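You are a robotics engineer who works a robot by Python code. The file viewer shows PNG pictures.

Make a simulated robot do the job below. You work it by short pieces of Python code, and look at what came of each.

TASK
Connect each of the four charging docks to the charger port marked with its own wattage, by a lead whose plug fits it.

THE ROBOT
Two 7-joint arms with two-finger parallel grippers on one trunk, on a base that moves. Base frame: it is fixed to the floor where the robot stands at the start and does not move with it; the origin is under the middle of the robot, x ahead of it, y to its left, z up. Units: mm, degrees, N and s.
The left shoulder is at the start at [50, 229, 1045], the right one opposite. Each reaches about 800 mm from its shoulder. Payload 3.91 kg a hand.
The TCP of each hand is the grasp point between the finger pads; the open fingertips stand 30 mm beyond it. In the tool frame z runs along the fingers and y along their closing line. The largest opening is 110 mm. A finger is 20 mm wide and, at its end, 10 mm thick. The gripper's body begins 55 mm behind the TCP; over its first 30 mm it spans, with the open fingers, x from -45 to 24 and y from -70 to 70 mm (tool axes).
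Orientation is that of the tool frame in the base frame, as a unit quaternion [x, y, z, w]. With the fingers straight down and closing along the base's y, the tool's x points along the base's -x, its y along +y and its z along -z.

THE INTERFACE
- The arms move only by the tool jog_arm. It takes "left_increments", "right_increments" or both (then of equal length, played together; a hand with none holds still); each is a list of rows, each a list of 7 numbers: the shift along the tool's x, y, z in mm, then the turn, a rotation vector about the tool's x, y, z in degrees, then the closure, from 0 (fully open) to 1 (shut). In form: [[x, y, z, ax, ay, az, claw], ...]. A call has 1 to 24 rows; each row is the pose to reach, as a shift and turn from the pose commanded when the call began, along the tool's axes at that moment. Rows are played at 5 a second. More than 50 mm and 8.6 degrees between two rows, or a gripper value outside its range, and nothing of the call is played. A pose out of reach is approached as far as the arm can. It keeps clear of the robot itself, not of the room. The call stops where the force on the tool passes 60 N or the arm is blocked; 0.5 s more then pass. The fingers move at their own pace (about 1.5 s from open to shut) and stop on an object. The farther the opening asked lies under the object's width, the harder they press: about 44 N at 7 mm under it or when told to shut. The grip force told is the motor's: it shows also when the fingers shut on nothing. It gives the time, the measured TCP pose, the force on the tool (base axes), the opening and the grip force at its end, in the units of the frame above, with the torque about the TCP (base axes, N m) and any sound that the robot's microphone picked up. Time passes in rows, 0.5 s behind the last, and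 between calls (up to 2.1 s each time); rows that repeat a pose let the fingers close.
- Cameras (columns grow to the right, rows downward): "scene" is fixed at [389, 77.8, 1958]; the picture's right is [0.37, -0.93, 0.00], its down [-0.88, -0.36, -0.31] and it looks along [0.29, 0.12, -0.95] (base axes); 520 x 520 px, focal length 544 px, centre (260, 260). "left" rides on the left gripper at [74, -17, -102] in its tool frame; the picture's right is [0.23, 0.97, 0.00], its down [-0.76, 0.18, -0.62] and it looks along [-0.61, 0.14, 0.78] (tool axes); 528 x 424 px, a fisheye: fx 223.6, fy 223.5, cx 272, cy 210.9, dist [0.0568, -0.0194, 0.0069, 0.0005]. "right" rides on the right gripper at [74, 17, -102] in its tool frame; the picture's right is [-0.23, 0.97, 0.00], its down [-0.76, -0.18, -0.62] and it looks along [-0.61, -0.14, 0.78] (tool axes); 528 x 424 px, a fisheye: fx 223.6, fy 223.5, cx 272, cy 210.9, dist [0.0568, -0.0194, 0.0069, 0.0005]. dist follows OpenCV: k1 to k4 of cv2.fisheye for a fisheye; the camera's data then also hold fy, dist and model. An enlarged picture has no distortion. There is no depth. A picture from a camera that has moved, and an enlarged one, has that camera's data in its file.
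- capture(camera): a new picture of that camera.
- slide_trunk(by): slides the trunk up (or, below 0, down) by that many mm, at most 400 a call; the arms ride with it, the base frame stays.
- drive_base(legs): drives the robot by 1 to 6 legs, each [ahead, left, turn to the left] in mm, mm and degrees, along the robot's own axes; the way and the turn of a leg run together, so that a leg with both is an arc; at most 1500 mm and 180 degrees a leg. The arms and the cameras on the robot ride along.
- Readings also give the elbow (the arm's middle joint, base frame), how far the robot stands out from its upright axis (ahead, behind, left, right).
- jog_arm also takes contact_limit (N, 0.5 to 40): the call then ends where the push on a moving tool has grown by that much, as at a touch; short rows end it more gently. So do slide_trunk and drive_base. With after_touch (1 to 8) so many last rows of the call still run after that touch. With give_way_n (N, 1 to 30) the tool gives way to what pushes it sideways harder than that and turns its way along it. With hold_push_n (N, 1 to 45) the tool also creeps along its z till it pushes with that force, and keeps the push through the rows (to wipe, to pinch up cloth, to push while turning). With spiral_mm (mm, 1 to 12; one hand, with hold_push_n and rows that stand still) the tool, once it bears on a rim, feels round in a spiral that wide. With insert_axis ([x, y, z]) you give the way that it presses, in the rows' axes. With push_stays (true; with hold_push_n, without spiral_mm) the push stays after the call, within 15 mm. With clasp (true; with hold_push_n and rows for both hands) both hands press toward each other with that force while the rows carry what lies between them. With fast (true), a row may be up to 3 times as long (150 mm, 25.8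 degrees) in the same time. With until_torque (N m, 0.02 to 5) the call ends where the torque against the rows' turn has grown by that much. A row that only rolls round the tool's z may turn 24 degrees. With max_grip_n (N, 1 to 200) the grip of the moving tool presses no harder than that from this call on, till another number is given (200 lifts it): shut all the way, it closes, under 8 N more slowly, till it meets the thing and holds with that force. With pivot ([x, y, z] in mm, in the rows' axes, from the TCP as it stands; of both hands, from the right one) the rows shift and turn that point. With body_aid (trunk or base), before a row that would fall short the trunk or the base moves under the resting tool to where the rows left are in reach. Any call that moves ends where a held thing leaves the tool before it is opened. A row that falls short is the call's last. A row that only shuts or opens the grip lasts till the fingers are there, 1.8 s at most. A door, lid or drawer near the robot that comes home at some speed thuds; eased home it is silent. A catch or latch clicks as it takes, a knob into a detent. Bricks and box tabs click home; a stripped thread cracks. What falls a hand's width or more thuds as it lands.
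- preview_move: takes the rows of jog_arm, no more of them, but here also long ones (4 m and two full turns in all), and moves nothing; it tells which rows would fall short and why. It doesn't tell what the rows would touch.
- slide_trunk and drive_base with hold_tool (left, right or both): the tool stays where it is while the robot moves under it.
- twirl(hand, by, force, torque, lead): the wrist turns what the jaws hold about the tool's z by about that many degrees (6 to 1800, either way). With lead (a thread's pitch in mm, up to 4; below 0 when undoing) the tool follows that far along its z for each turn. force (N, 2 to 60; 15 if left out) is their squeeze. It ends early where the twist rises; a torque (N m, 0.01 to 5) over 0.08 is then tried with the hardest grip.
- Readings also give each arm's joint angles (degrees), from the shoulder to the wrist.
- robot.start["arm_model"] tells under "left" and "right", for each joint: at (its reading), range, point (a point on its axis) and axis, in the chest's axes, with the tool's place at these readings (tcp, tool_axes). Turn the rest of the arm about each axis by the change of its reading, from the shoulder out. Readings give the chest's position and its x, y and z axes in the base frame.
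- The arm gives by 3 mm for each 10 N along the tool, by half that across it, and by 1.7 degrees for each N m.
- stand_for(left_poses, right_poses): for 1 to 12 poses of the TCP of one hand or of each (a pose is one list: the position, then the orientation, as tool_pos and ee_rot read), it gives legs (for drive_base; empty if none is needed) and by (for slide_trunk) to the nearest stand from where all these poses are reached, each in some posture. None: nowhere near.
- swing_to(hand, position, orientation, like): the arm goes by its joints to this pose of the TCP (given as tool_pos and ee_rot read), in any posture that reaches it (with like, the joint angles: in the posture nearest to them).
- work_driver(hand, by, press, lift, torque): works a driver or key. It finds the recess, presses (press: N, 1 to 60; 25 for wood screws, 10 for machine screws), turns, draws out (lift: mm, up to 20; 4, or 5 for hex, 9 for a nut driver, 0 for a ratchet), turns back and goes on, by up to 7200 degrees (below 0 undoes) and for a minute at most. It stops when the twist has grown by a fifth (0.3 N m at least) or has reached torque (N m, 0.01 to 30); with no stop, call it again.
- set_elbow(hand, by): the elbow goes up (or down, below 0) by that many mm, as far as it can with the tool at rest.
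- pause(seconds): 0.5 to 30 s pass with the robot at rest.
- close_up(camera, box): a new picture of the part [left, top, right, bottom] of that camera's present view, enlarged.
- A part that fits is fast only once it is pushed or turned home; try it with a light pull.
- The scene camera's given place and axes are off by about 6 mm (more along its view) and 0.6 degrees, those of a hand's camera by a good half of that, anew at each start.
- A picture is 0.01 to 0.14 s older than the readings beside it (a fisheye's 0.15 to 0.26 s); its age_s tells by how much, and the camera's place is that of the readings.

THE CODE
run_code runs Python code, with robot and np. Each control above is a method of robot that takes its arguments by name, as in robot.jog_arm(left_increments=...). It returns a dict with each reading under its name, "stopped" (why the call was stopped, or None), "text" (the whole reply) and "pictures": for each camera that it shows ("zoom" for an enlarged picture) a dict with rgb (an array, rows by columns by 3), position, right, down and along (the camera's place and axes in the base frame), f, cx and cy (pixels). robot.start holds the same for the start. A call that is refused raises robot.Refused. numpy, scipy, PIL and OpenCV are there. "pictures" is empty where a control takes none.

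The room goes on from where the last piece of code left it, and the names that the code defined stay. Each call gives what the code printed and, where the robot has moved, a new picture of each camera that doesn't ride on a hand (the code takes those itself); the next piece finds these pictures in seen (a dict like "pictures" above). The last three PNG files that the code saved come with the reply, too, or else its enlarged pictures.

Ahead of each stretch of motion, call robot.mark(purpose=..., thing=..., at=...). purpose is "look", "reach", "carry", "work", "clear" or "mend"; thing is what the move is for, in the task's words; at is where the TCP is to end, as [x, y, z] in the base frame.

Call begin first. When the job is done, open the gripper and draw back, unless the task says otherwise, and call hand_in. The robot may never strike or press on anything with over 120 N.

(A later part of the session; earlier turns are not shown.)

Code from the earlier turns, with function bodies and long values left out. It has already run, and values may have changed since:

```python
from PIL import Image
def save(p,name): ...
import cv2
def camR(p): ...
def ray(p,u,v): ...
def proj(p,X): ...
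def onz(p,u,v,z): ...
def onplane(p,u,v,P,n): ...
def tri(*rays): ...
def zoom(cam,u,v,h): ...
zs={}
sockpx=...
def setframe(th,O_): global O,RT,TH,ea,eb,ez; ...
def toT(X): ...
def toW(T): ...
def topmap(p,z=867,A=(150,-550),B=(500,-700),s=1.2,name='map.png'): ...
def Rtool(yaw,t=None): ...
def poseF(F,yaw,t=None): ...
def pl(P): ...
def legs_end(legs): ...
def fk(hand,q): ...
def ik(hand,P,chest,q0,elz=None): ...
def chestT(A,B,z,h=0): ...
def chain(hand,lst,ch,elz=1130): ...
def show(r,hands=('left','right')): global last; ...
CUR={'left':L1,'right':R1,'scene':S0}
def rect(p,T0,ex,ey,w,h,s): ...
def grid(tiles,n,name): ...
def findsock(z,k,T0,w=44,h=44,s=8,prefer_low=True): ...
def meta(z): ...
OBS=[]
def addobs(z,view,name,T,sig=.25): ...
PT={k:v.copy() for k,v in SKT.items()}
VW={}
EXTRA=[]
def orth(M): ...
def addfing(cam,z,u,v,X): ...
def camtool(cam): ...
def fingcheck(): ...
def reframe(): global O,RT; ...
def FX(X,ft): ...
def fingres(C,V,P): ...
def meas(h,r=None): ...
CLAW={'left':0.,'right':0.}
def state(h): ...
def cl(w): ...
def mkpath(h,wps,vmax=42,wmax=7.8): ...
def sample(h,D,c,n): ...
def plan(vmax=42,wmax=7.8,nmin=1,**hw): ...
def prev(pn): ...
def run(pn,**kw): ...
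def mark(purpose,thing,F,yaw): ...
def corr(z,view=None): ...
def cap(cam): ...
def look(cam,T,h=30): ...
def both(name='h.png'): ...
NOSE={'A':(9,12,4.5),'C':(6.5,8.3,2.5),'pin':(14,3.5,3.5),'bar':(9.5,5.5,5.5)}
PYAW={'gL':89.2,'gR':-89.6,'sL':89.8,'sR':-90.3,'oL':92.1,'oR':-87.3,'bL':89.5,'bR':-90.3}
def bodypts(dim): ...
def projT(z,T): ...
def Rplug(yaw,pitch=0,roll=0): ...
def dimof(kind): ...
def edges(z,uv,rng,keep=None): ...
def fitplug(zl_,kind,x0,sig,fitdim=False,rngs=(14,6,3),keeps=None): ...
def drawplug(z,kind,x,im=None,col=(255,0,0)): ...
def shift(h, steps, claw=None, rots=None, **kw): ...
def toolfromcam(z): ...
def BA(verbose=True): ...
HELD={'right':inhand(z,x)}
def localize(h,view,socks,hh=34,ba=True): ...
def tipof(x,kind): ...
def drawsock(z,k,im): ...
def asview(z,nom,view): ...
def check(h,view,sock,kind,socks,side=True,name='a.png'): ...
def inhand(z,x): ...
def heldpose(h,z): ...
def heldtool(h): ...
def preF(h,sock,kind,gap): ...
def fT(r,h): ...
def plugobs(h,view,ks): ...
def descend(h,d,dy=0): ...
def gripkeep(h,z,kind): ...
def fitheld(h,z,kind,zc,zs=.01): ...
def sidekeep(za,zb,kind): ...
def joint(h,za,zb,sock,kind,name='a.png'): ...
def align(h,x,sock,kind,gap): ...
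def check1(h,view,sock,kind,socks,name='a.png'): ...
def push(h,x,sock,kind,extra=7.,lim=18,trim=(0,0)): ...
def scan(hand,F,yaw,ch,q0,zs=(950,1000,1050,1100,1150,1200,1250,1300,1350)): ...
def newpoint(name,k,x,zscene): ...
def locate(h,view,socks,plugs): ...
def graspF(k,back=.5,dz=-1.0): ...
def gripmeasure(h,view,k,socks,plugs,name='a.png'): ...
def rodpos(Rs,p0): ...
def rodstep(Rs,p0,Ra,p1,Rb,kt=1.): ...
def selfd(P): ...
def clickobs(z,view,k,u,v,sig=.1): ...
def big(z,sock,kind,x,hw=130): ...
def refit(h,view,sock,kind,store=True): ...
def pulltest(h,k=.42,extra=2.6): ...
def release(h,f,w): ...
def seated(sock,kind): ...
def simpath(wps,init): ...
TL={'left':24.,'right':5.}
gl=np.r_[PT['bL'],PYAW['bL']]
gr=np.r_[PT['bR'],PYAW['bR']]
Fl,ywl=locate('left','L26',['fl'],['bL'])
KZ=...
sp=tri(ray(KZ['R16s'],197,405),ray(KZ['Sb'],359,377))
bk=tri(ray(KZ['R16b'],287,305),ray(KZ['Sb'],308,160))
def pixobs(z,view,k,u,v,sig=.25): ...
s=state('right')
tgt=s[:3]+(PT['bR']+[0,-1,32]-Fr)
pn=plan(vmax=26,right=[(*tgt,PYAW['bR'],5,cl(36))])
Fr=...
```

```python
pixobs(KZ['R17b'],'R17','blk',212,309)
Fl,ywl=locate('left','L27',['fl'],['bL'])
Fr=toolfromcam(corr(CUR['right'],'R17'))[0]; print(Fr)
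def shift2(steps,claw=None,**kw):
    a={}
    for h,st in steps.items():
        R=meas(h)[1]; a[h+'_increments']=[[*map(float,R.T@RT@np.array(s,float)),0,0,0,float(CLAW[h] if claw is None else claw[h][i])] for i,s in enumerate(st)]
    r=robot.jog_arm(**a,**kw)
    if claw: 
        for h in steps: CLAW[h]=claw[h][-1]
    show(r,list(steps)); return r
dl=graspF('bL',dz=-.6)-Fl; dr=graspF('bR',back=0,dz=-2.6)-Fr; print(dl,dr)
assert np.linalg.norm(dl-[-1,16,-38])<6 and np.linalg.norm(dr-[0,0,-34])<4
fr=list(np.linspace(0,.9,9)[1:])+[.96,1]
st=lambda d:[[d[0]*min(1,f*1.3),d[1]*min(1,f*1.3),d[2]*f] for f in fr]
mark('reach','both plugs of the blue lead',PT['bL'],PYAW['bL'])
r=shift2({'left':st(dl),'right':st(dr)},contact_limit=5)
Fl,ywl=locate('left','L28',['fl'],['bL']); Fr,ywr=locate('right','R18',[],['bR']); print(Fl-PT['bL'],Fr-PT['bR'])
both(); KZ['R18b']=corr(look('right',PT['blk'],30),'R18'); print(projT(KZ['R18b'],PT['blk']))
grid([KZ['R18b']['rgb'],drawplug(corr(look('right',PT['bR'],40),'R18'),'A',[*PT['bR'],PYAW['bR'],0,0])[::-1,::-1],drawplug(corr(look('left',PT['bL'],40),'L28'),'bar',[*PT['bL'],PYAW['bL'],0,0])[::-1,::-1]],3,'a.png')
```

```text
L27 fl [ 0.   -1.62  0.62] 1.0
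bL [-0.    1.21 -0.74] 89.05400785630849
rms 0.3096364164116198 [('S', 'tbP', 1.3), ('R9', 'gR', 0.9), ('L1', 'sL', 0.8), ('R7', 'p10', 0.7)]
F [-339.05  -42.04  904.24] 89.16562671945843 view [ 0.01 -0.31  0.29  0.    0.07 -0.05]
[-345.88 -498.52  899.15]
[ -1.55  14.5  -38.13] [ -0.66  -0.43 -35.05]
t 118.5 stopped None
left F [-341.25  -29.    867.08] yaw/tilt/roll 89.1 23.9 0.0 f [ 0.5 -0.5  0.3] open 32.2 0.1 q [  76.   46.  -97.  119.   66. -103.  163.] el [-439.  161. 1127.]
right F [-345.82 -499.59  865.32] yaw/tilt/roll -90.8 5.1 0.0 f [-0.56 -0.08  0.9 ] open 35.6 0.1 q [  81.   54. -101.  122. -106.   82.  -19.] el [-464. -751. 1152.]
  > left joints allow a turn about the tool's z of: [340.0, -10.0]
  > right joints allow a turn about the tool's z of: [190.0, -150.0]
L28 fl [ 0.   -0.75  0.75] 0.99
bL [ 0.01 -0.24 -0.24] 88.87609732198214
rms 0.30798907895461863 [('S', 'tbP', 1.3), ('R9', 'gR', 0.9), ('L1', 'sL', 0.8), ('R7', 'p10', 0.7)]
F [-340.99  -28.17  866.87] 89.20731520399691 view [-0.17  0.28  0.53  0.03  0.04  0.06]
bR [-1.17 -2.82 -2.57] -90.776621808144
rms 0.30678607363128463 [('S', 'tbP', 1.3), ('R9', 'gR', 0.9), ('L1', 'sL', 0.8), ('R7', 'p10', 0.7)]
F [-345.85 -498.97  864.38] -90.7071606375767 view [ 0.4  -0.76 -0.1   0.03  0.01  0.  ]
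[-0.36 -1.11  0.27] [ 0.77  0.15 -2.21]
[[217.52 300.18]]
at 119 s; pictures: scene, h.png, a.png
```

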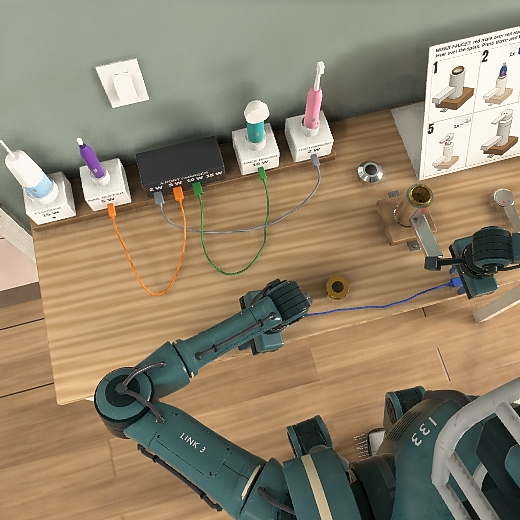

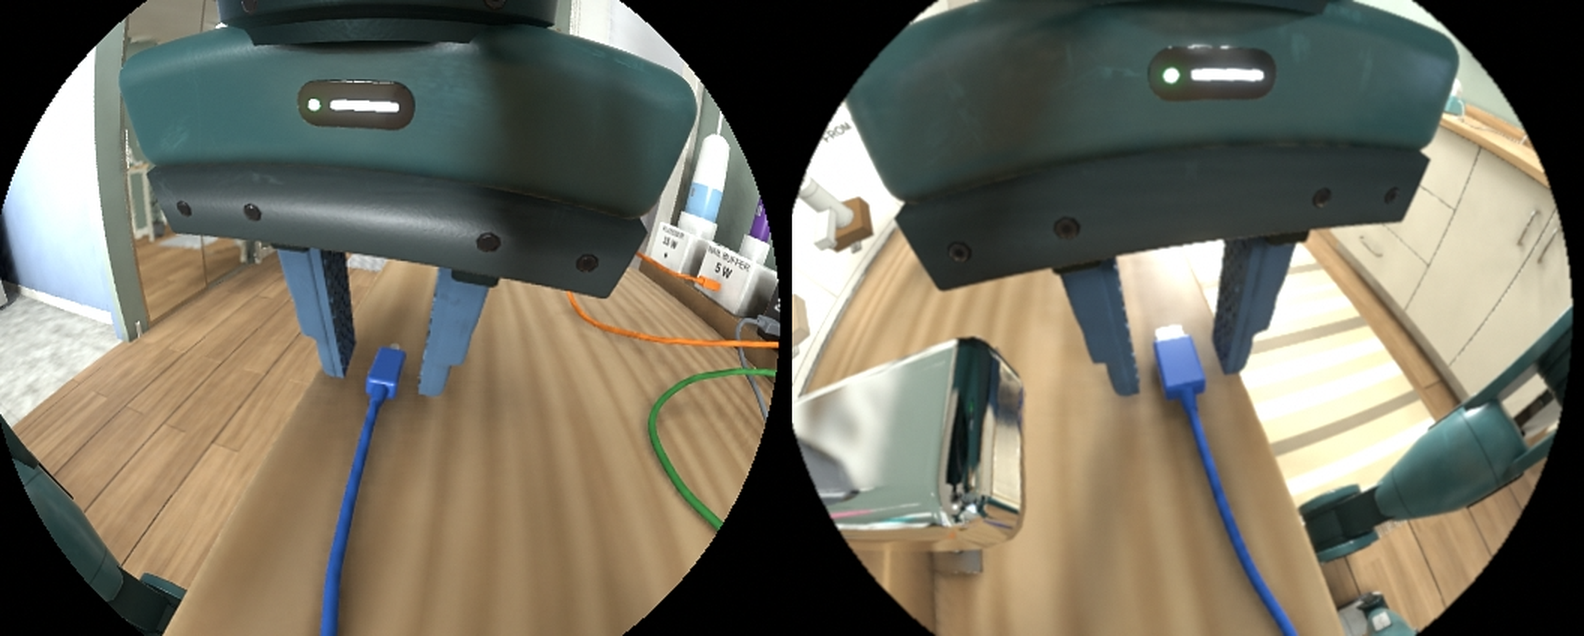

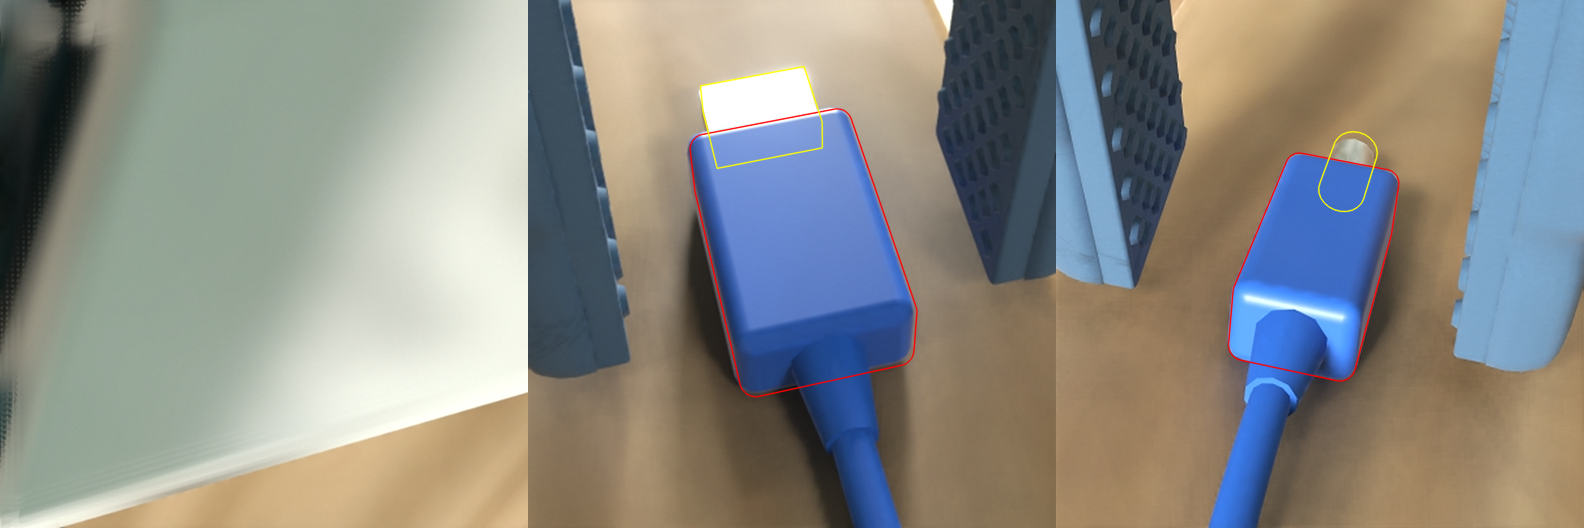

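```python
KZ['R18c']=corr(look('right',(-232,-392,882),36),'R18')
r=shift2({'left':[[.2,.4,-1.0]]*2,'right':[[-.5,0,0]]*2},claw={'left':[cl(26),1],'right':[cl(30),1]})
xl=gripmeasure('left','L29','bL',['fl'],[],'b.png')
cap('right'); cap('scene')
KZ['R19c']=look('right',(-232,-392,882),36); KZ['Sc']=look('scene',(-232,-392,882),22)
for k in('R18c','R19c','Sc'): print(projT(KZ[k],np.array([[-232.2,-388,888.3],[-232.2,-388,861.6]])))
grid([KZ[k]['rgb'] for k in('R18c','R19c','Sc')],3,'a.png')
```

```text
t 119.2 stopped None
left F [-342.21  -28.27  865.48] yaw/tilt/roll 89.1 23.9 0.0 f [ 0.1  0.8 -0.1] open 12.2 44.1 q [  76.   46.  -97.  119.   66. -103.  163.] el [-442.  161. 1127.]
right F [-346.48 -500.47  862.12] yaw/tilt/roll -90.8 5.1 0.0 f [ 0.06  1.08 -0.2 ] open 16.8 44.1 q [  81.   54. -101.  122. -106.   82.  -18.] el [-464. -751. 1152.]
  > left joints allow a turn about the tool's z of: [340.0, -10.0]
  > right joints allow a turn about the tool's z of: [190.0, -150.0]
L29 fl [ 0.   -0.38  0.  ] 1.0
rms 0.30595090124106444 [('S', 'tbP', 1.3), ('R9', 'gR', 0.9), ('L1', 'sL', 0.8), ('R7', 'p10', 0.7)]
F [-341.69  -28.72  866.49] 89.22629455058514 view [ 0.06  0.05  0.05 -0.    0.01 -0.01]
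held [-342.14  -27.74  867.04   88.94   -0.      0.09] [-1.11  0.47 -0.11]
rms 0.30506914177096583 [('S', 'tbP', 1.3), ('R9', 'gR', 0.9), ('L1', 'sL', 0.8), ('R7', 'p10', 0.7)]
held [-341.94  -27.09  866.59   88.97    0.      0.08] [-1.39  0.56  0.43]
moved [-1.29 -0.03  0.  ] F-plug [ 0.54 -1.45 -0.17]
[[ 508.   -193.76]
 [ 230.75   25.25]]
[[ 545.41 -221.18]
 [ 249.46   11.86]]
[[250.38 257.51]
 [216.63 309.05]]
at 119 s; pictures: scene, b.png, a.png
```

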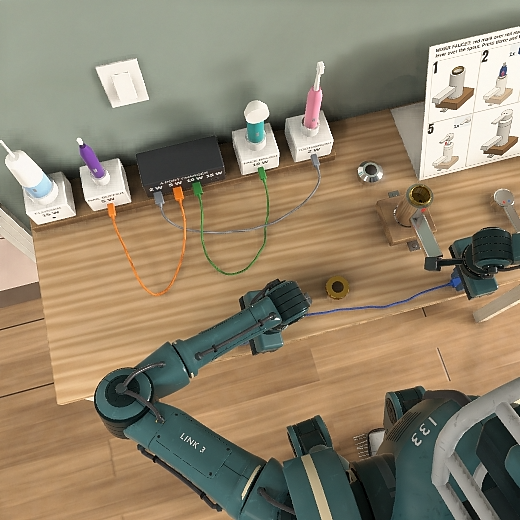

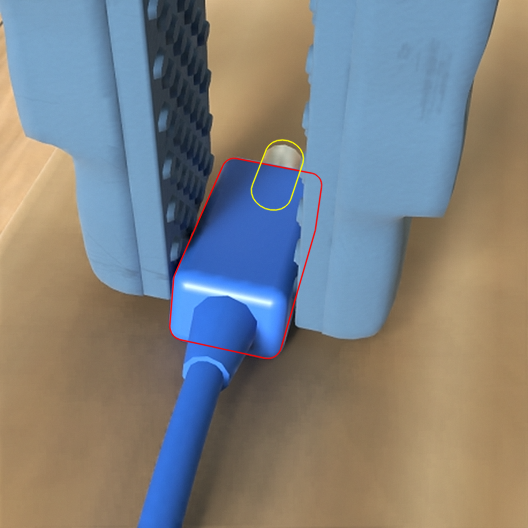

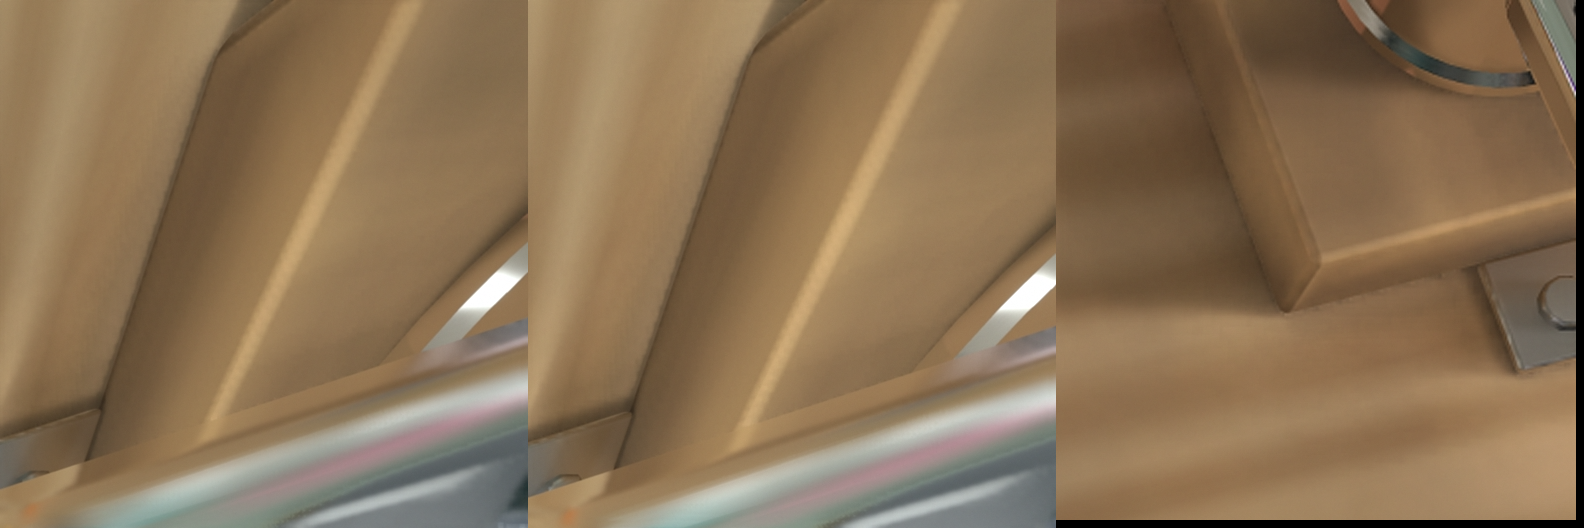

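```python
PT['blk2']=np.array([-233,-390,862.]); pixobs(KZ['Sc'],'S','blk2',231,313,.4); pixobs(KZ['R18c'],'R18','blk2',217,54)
EXTRA.append(lambda C,V,P:(P['blk2'][2]-P['bR'][2]+4.7)/.3)
pixobs(KZ['R19c'],'R19','blk2',225,50); BA(False)
z0=look('right',PT['bR'],45); z=corr(z0,'R19'); x=fitheld('right',z,'A',PT['bR'][2],1.5); PT['bRh']=PT['bR'].copy(); addobs(z,'R19','bRh',x[:3],.12)
EXTRA.append(lambda C,V,P:(P['bRh']-P['bR'])/[2,.2,.05]); BA(False)
z=corr(z0,'R19'); xr=fitheld('right',z,'A',PT['bR'][2]); print('moved',xr[:3]-PT['bR'],'F-plug',toolfromcam(z)[0]-xr[:3],'R18',toolfromcam(corr(KZ['R18c'],'R18'))[0]-PT['bR'])
Image.fromarray(drawplug(z,'A',xr)[::-1,::-1]).save('a.png')
sl=state('left'); sr=state('right')
pn=plan(vmax=28,left=[(sl[0],sl[1]-6,905,sl[3],24,1),(sl[0]+10,sl[1]-22,985,78,24,1)],right=[(sr[0],sr[1],903,sr[3],5,1),(sr[0]-2,sr[1]+3,995,sr[3],5,1)])
if 'every row' in prev(pn)['text']:
    mark('carry','blue lead to the flosser dock (15 W) and the 15 W charger port',(-28,286,904),0)
    r=run(pn); both()
```

```text
rms 0.30316267151870546 [('S', 'tbP', 1.3), ('R9', 'gR', 0.9), ('L1', 'sL', 0.8), ('R7', 'p10', 0.7)]
held [-348.11 -501.63  864.05  -90.73   -0.     -0.04] [-2.46 -0.89  0.04]
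rms 0.3025093713594892 [('S', 'tbP', 1.3), ('R9', 'gR', 0.9), ('L1', 'sL', 0.8), ('R7', 'p10', 0.7)]
held [-346.98 -499.65  866.59  -90.63   -0.     -0.03] [-0.95 -0.18 -3.28]
moved [-0.26 -0.48 -0.  ] F-plug [ 0.19  0.66 -3.35] R18 [ 0.71 -0.03 -2.46]
[7, 7] every row is in reach
t 121.2 stopped None
left F [-331.11  -49.71  985.99] yaw/tilt/roll 78.1 24.0 -0.0 f [-0.06 -0.08 -0.5 ] open 12.2 44.6 q [ 101.   44. -102.  124.   84. -104.  156.] el [-430.  151. 1224.]
right F [-349.68 -496.07  996.92] yaw/tilt/roll -90.8 5.1 0.0 f [ 0.78  0.04 -0.9 ] open 16.8 44.1 q [ 96.  56. -91. 126. -86.  96. -19.] el [-467. -755. 1205.]
  > left joints allow a turn about the tool's z of: [320.0, -10.0]
  > right joints allow a turn about the tool's z of: [190.0, -150.0]
at 121 s; pictures: scene, a.png, h.png
```

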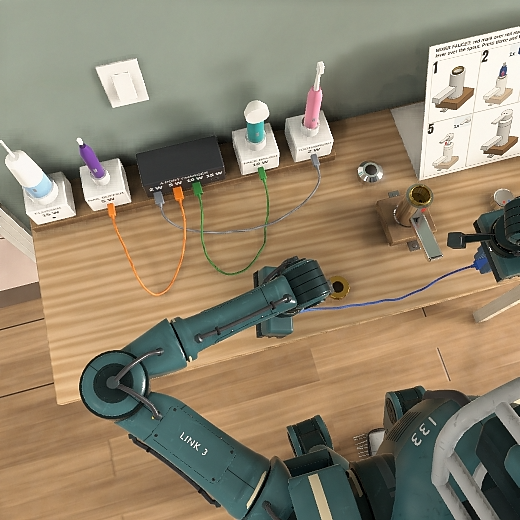

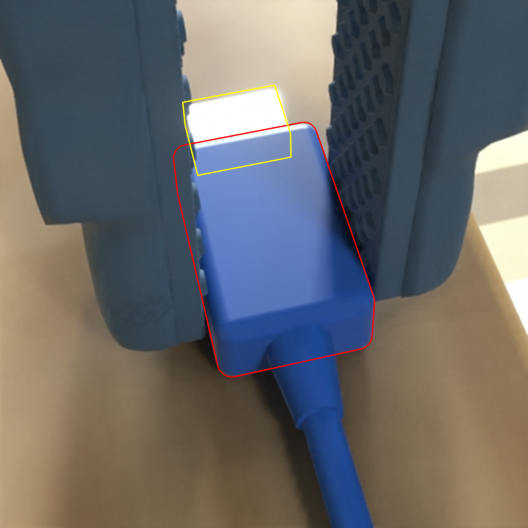

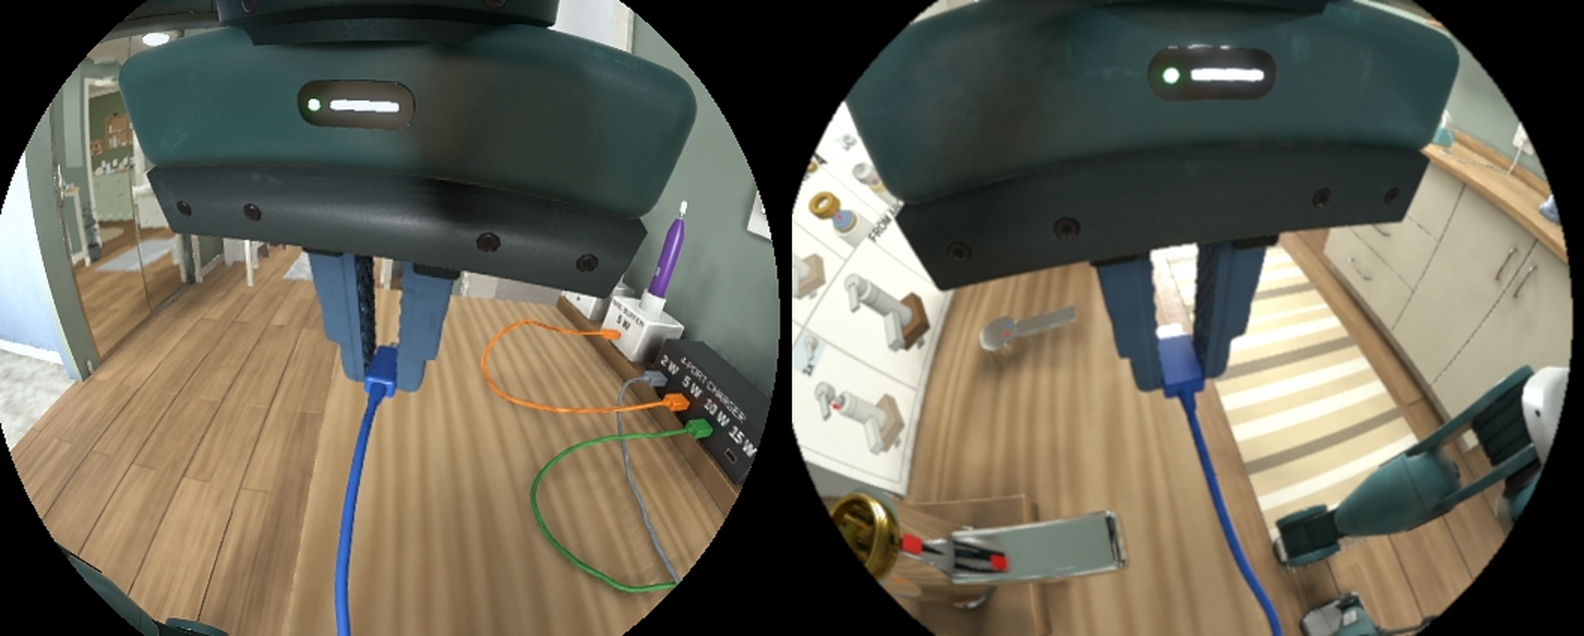

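```python
r=robot.drive_base(legs=[[110,310,0]]); show(r); print(toT(r['chest position']))
assert not r['stopped']
def preF(h,sock,kind,gap):
    c=PT[sock]-[13.9+NOSE[kind][0]+gap,0,0]; return c-(RT.T@Rtool(0,TL[h]))@heldtool(h)
FL=preF('left','fl','bar',5.5); FR=preF('right','p15','A',5.5); print(FL,FR)
pn=plan(vmax=30,left=[(-150,272,985,42,24,1),(-70,286,965,3,24,1),(-37,287,920,0,24,1),(*FL,0,24,1)],
        right=[(-160,-125,990,-48,5,1),(-72,-66,966,-4,5,1),(-36,-61,918,0,5,1),(*FR,0,5,1)])
rel=lambda q:q[:3]-Rplug(q[3])[:,0]*23
print([round(np.linalg.norm(rel(a)-rel(b))) for a,b in zip(pn['left'][1],pn['right'][1])])
print(np.c_[pn['left'][1][:,:4],pn['right'][1][:,:4]].round())
prev(pn); both()
```

```text
t 124.5 stopped None
left F [-224.08  259.37  984.68] yaw/tilt/roll 78.3 23.9 0.0 f [-0.62 -0.16  0.1 ] open 12.2 44.0 q [ 101.   44. -102.  124.   84. -104.  156.] el [-323.  458. 1225.]
right F [-241.36 -188.94  995.19] yaw/tilt/roll -90.5 4.4 0.2 f [0.1 0.3 0.1] open 16.8 44.3 q [ 96.  56. -90. 126. -86.  96. -19.] el [-361. -451. 1206.]
[-602.86   25.16 1185.7 ]
[-30.47 286.6  904.53] [-28.35 -61.01 901.29]
[400, 393, 385, 378, 372, 367, 363, 360, 357, 354, 352, 350, 349, 348, 348, 348]
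[[-219.  260.  985.   76. -236. -184.  995.  -87.]
 [-208.  262.  985.   70. -224. -175.  995.  -81.]
 [-194.  264.  985.   64. -210. -163.  994.  -74.]
 [-180.  267.  985.   57. -195. -152.  993.  -66.]
 [-167.  269.  985.   50. -181. -140.  992.  -59.]
 [-153.  271.  985.   44. -166. -129.  991.  -51.]
 [-140.  274.  985.   37. -152. -119.  989.  -43.]
 [-129.  276.  983.   30. -139. -108.  987.  -36.]
 [-118.  279.  982.   23. -127.  -98.  985.  -28.]
 [-106.  281.  979.   17. -114.  -88.  982.  -21.]
 [ -93.  283.  974.   10. -100.  -78.  977.  -13.]
 [ -74.  286.  967.    4.  -79.  -68.  969.   -6.]
 [ -55.  287.  950.    1.  -57.  -63.  952.   -2.]
 [ -41.  287.  928.    0.  -41.  -61.  927.   -0.]
 [ -33.  287.  912.    0.  -32.  -61.  909.    0.]
 [ -30.  287.  905.    0.  -28.  -61.  901.    0.]]
[16, 16] every row is in reach
at 125 s; pictures: scene, h.png
```

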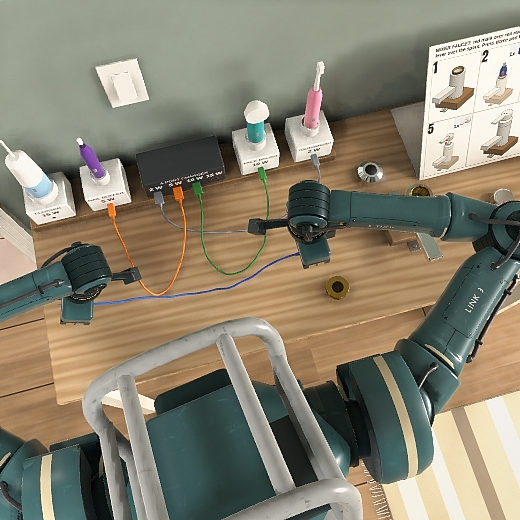

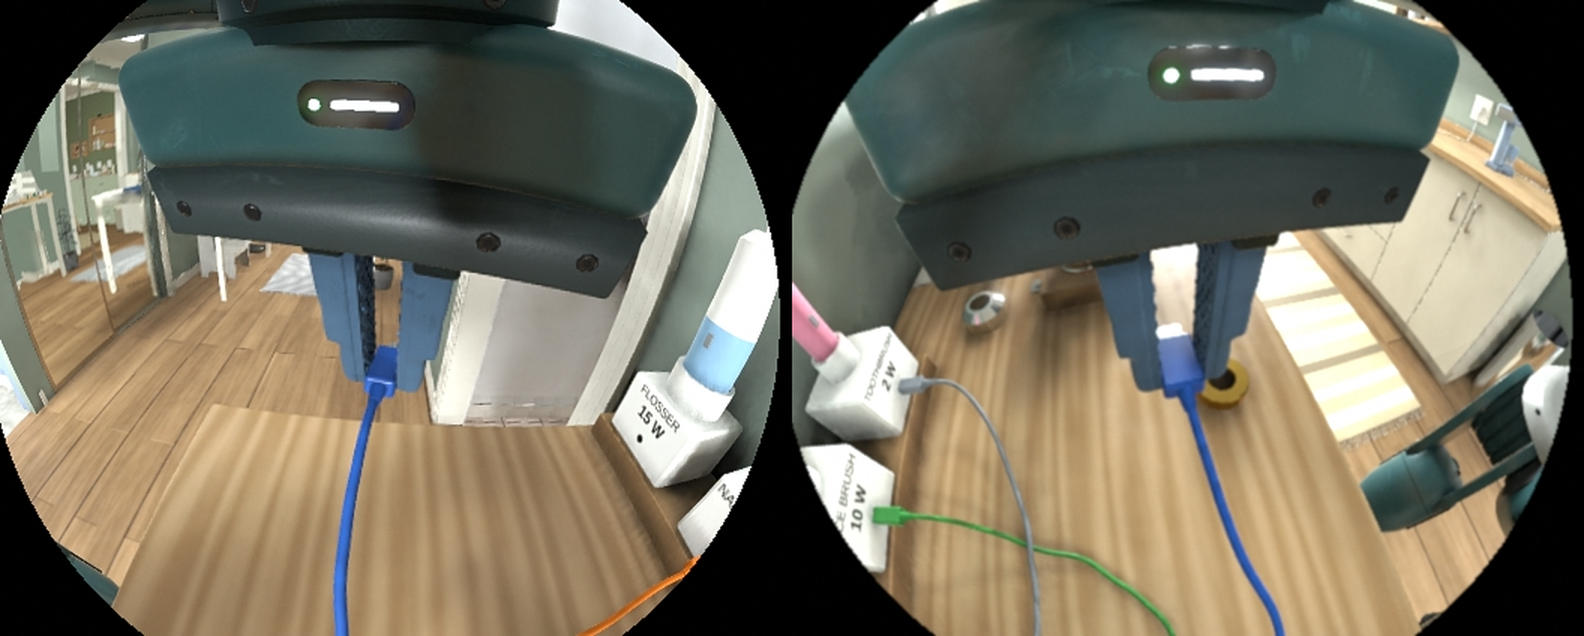

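```python
pn=plan(vmax=30,left=[(-150,272,985,42,24,1),(-70,286,965,3,24,1),(-37,287,920,0,24,1),(*FL,0,24,1)],
        right=[(-160,-125,990,-48,4.6,1),(-72,-66,966,-4,4.6,1),(-36,-61,918,0,4.6,1),(*FR,0,4.6,1)])
r=run(pn); both()
LAB={}
for k,(a,u,v) in sockpx.items():
    n=k+'T'; PT[n]=PT[k]+[0,0,15]; zc=corr(zs[a]); T,m=findsock(zc,k,PT[k],30,20)
    LAB[n]=rect(zc,T+[0,0,15],(0,-1,0),(0,0,-1),30,12,8).astype(np.float32).mean(2)
    EXTRA.append(lambda C,V,P,n=n,k=k:(P[n]-P[k]-[0,0,15])/.12)
def findlab(z,n,w=44,h=24,s=8):
    im=cv2.GaussianBlur(rect(z,PT[n],(0,-1,0),(0,0,-1),w,h,s).astype(np.float32).mean(2),(0,0),1.5); t=LAB[n]
    _,m,_,(x,y)=cv2.minMaxLoc(cv2.matchTemplate(im,t,cv2.TM_CCOEFF_NORMED))
    return PT[n]+np.array([0,-((x+t.shape[1]/2)/s-w/2),-((y+t.shape[0]/2)/s-h/2)]),m
def localize(h,view,socks,hh=34):
    OBS[:]=[o for o in OBS if o[1]!=view]
    for k in socks:
        zz=look(h,PT[k],hh); T,m=findlab(zz,k) if k in LAB else findsock(zz,k,PT[k],36,26); print(view,k,T-PT[k],round(m,2))
        if m>.75: addobs(zz,view,k,T,.12)
    BA(False); print(view,VW[view])
localize('left','L30',['nbT','p2T']); localize('right','R20',['fbT','p2T','p5T','tbT'])
def status(h,view,sock,kind):
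    za=corr(look(h,PT[sock]-[14,0,0],40),view); x=heldpose(h,za); print(h,x,'tip-sock',tipof(x,kind)-PT[sock],'sock px',528-projT(za,PT[sock])[0]); return x,za
xl,zal=status('left','L30','fl','bar'); xr,zar=status('right','R20','p15','A')
grid([drawsock(zal,'fl',drawplug(zal,'bar',xl))[::-1,::-1],zal['rgb'][::-1,::-1],drawsock(zar,'p15',drawplug(zar,'A',xr))[::-1,::-1],zar['rgb'][::-1,::-1]],2,'a.png')
```

```text
t 128.2 stopped None
left F [-30.45 285.95 905.4 ] yaw/tilt/roll 0.2 24.0 0.1 f [ 0.3 -0.6 -0.1] open 12.2 43.7 q [  91.   49. -106.   95.   70.  -59.   53.] el [-335.  477. 1186.]
right F [-28.97 -60.31 903.9 ] yaw/tilt/roll -0.1 4.7 0.0 f [-0.08  1.06 -0.5 ] open 16.8 44.1 q [  85.   18.  -94.   69.  -96.   80. -128.] el [-250. -278. 1158.]
  > left joints allow a turn about the tool's z of: [230.0, -120.0]
  > right joints allow a turn about the tool's z of: [300.0, -40.0]
L30 nbT [ 0.   -0.88 -4.88] 0.99
L30 p2T [ 0.   -1.12 -4.75] 0.98
rms 0.30121306210618665 [('S', 'tbP', 1.3), ('R9', 'gR', 0.9), ('L1', 'sL', 0.8), ('R7', 'p10', 0.8)]
L30 [-0.18  3.89 -0.98 -0.08 -0.08 -0.02]
R20 fbT [ 0.    0.25 -2.75] 0.98
R20 p2T [ 0.   -2.75 -2.88] 0.98
R20 p5T [ 0.   -2.12 -2.75] 0.98
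R20 tbT [ 0.    1.38 -2.88] 0.97
rms 0.29901791396054445 [('S', 'tbP', 1.3), ('R9', 'gR', 1.0), ('L1', 'sL', 0.8), ('R7', 'p15', 0.8)]
R20 [ 0.79  1.44 -4.04 -0.05  0.06  0.  ]
left [-29.43 287.77 907.77  -0.01   0.14   0.02] tip-sock [-5.88  0.65  3.3 ] sock px [278.14 231.06]
right [-30.25 -60.53 909.42  -0.    -0.34  -0.02] tip-sock [-8.07  0.68  4.81] sock px [251.26 181.97]
at 128 s; pictures: scene, h.png, a.png
```

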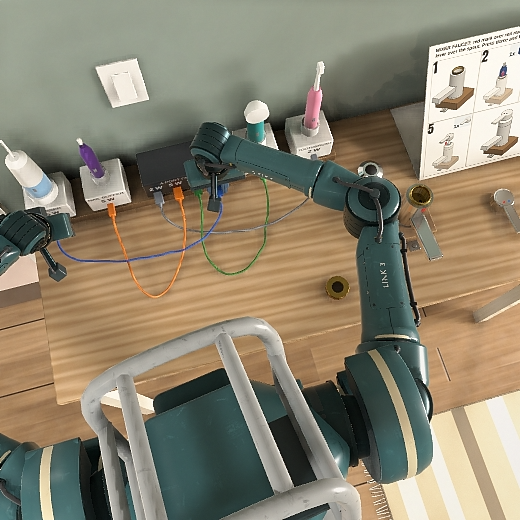

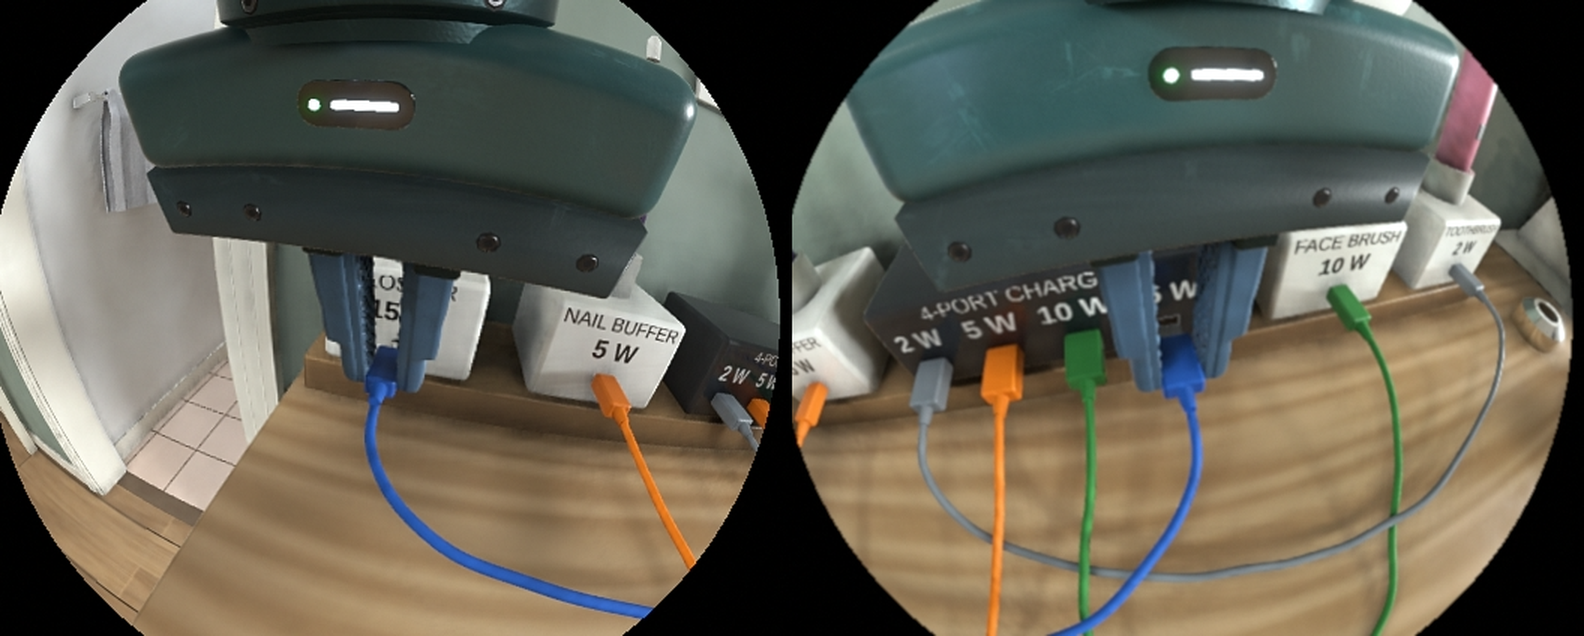

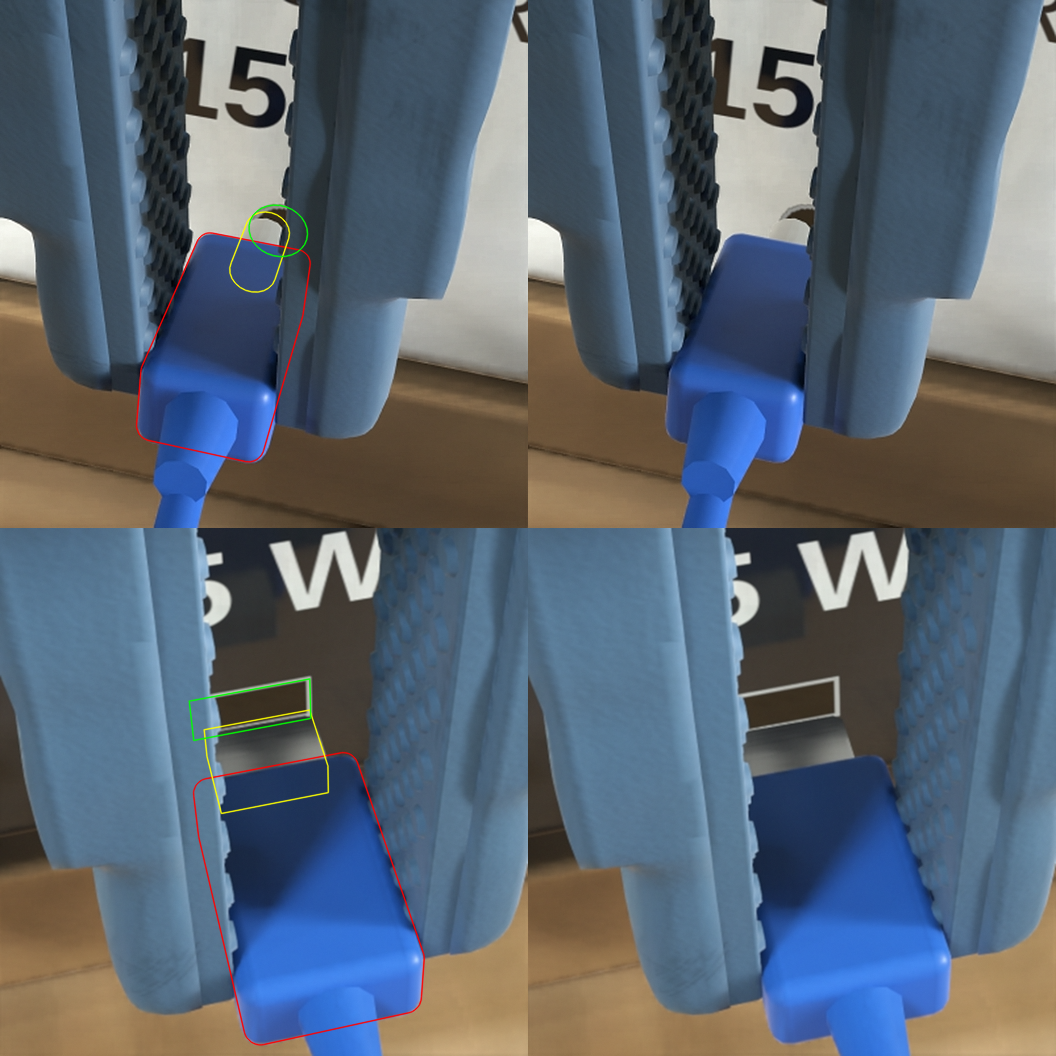

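```python
zar=clickobs(zar,'R20','p15',251.0,179.3,.05)
for k in ('p10','p5'):
    c=PT[k]-[13.9,0,0]; z=corr(look('right',c,40),'R20')
    for zs_ in (.01,3):
        x=fitplug([z],'A',[*c,0,0,0],[3,3,zs_,.5,.01,.01],rngs=(10,6,3)); print(k,zs_,x[:3]-c)
x0=heldpose('right',zar); z=corr(look('right',x0[:3],40),'R20')
for zs_ in (.01,3):
    x=fitplug([z],'A',x0,[3,3,zs_,.5,.01,.01],rngs=(7,5,3),keeps=[gripkeep('right',z,'A')]); print('held',zs_,x[:3]-x0[:3],tipof(x,'A')-PT['p15'])
Image.fromarray(drawplug(z,'A',x)[::-1,::-1]).save('b.png'); zfit=z
xl=refit('left','L30','fl','bar')
```

```text
click [-0.    0.01  0.47]
rms 0.3366451670643864 [('R20', 'p15', 1.3), ('S', 'tbP', 1.3), ('R20', 'p2T', 1.1), ('R9', 'gR', 1.0)]
p10 0.01 [ 0.07 -0.13  0.  ]
p10 3 [-0.27 -0.22  0.4 ]
p5 0.01 [-0.07 -0.16  0.  ]
p5 3 [-0.31 -0.31  0.28]
held 0.01 [-0.04  0.09 -0.  ] [-8.34  0.72  4.73]
held 3 [ 0.61 -0.15 -1.1 ] [-7.7   0.46  3.63]
before [-29.41 287.85 907.81  -0.03   0.14   0.05] [-5.9   0.68  3.38]
refit [-29.44 287.8  907.76   0.02   0.32   0.04] [-5.93  0.64  3.41]
at 128 s; pictures: b.png, a.png
```

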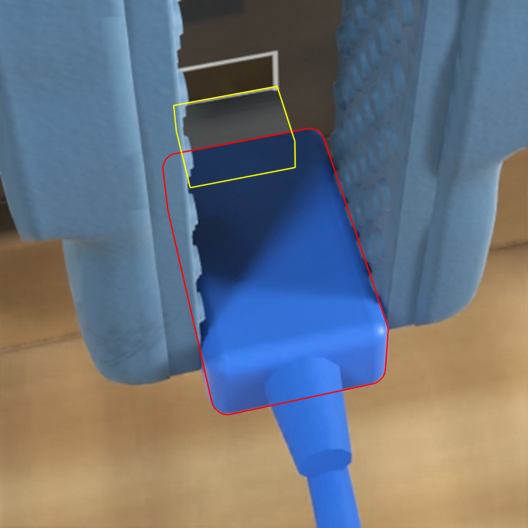

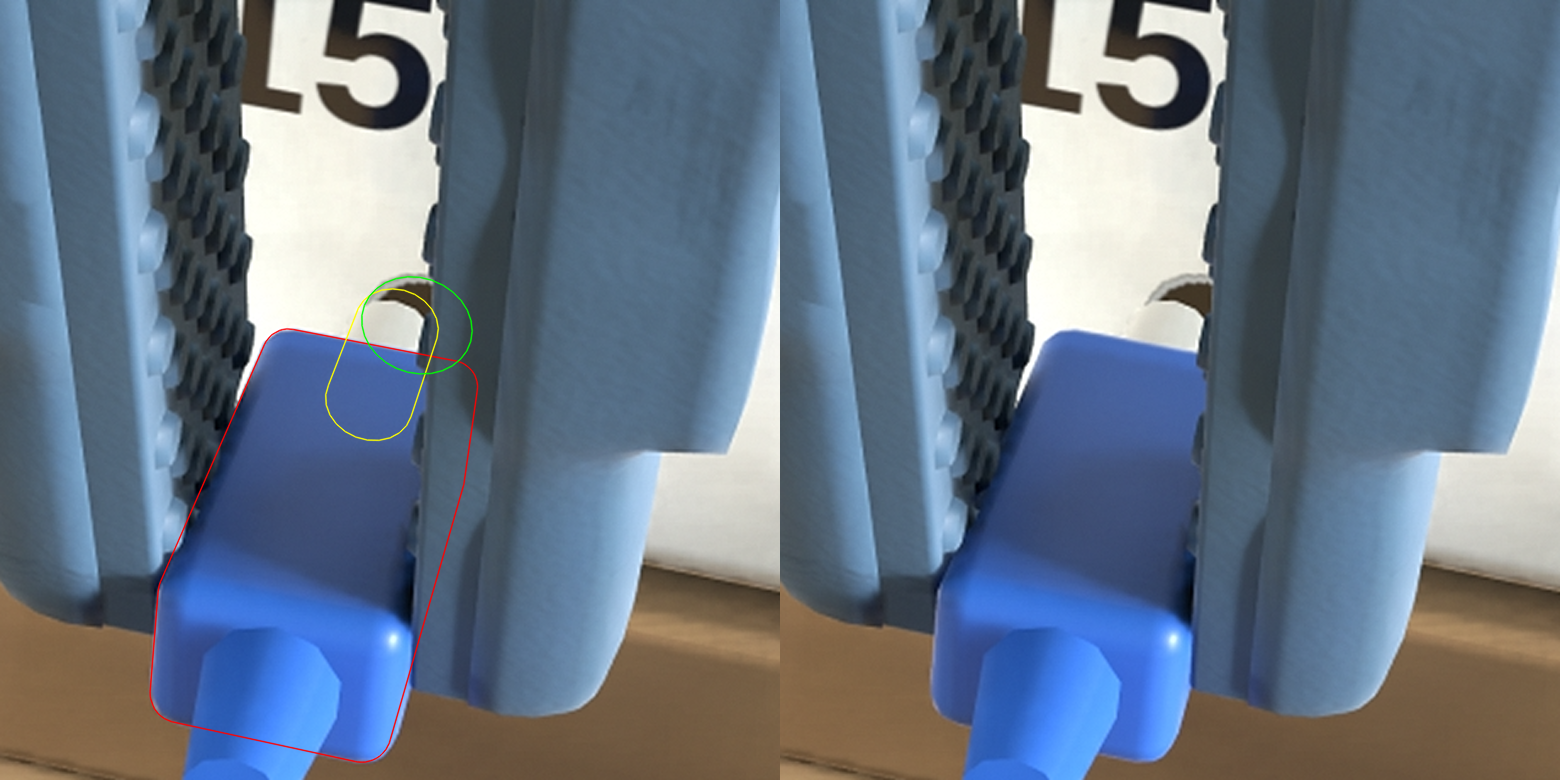

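```python
HELD['right']=inhand(zfit,x)
robot.mark(purpose='work',thing='push the blue USB-A plug into the 15 W charger port',at=[float(v) for v in poseF(preF('right','p15','A',-8.5),0,5)[0].round(1)])
dr=np.array([5.5,-.45,-3.4]); dl=np.array([3.8,-.6,-3.0])
r=shift2({'left':[dl*[.5,.7,.7],dl],'right':[dr*[.5,.7,.7],dr]})
cap('left');cap('right')
localize('left','L31',['nbT','p2T']); localize('right','R21',['fbT','p2T','p5T','tbT'])
xl,zal=status('left','L31','fl','bar'); xr,zar=status('right','R21','p15','A')
grid(big(zal,'fl','bar',xl),2,'a.png'); grid(big(zar,'p15','A',xr),2,'b.png')
```

```text
t 128.8 stopped None
left F [-27.25 286.05 902.7 ] yaw/tilt/roll 0.2 24.0 0.1 f [-0.38  1.16 -0.3 ] open 12.2 43.9 q [  91.   48. -106.   94.   70.  -59.   53.] el [-332.  477. 1182.]
right F [-23.03 -61.78 900.5 ] yaw/tilt/roll -0.0 4.6 -0.2 f [-0.3  0.1  0. ] open 16.8 44.3 q [  85.   18.  -94.   66.  -96.   80. -130.] el [-251. -275. 1155.]
  > left joints allow a turn about the tool's z of: [230.0, -120.0]
  > right joints allow a turn about the tool's z of: [300.0, -40.0]
L31 nbT [ 0.   -0.12  0.38] 0.98
L31 p2T [0.   0.5  0.38] 0.98
rms 0.33520000778450126 [('R20', 'p15', 1.3), ('S', 'tbP', 1.3), ('R20', 'p2T', 1.1), ('R9', 'gR', 1.0)]
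L31 [ 0.66 -0.17 -0.38  0.01 -0.03  0.01]
R21 fbT [0.   3.75 2.12] 0.93
R21 p2T [ 0.   -1.    1.25] 0.97
R21 p5T [ 0.   -0.38  1.5 ] 0.98
R21 tbT [0.  7.  2.5] 0.91
rms 0.33363982142393833 [('R20', 'p15', 1.3), ('S', 'tbP', 1.3), ('R9', 'gR', 1.0), ('R20', 'p2T', 1.0)]
R21 [-1.22 -0.98 -1.59  0.05 -0.04  0.13]
left [-25.79 286.81 902.02  -0.04   0.24   0.03] tip-sock [-2.34 -0.38 -2.18] sock px [290.04 193.4 ]
right [-24.83 -61.29 901.81  -0.39  -0.43  -0.05] tip-sock [-2.78 -0.25 -2.63] sock px [224.57 154.96]
at 129 s; pictures: scene, a.png, b.png
```

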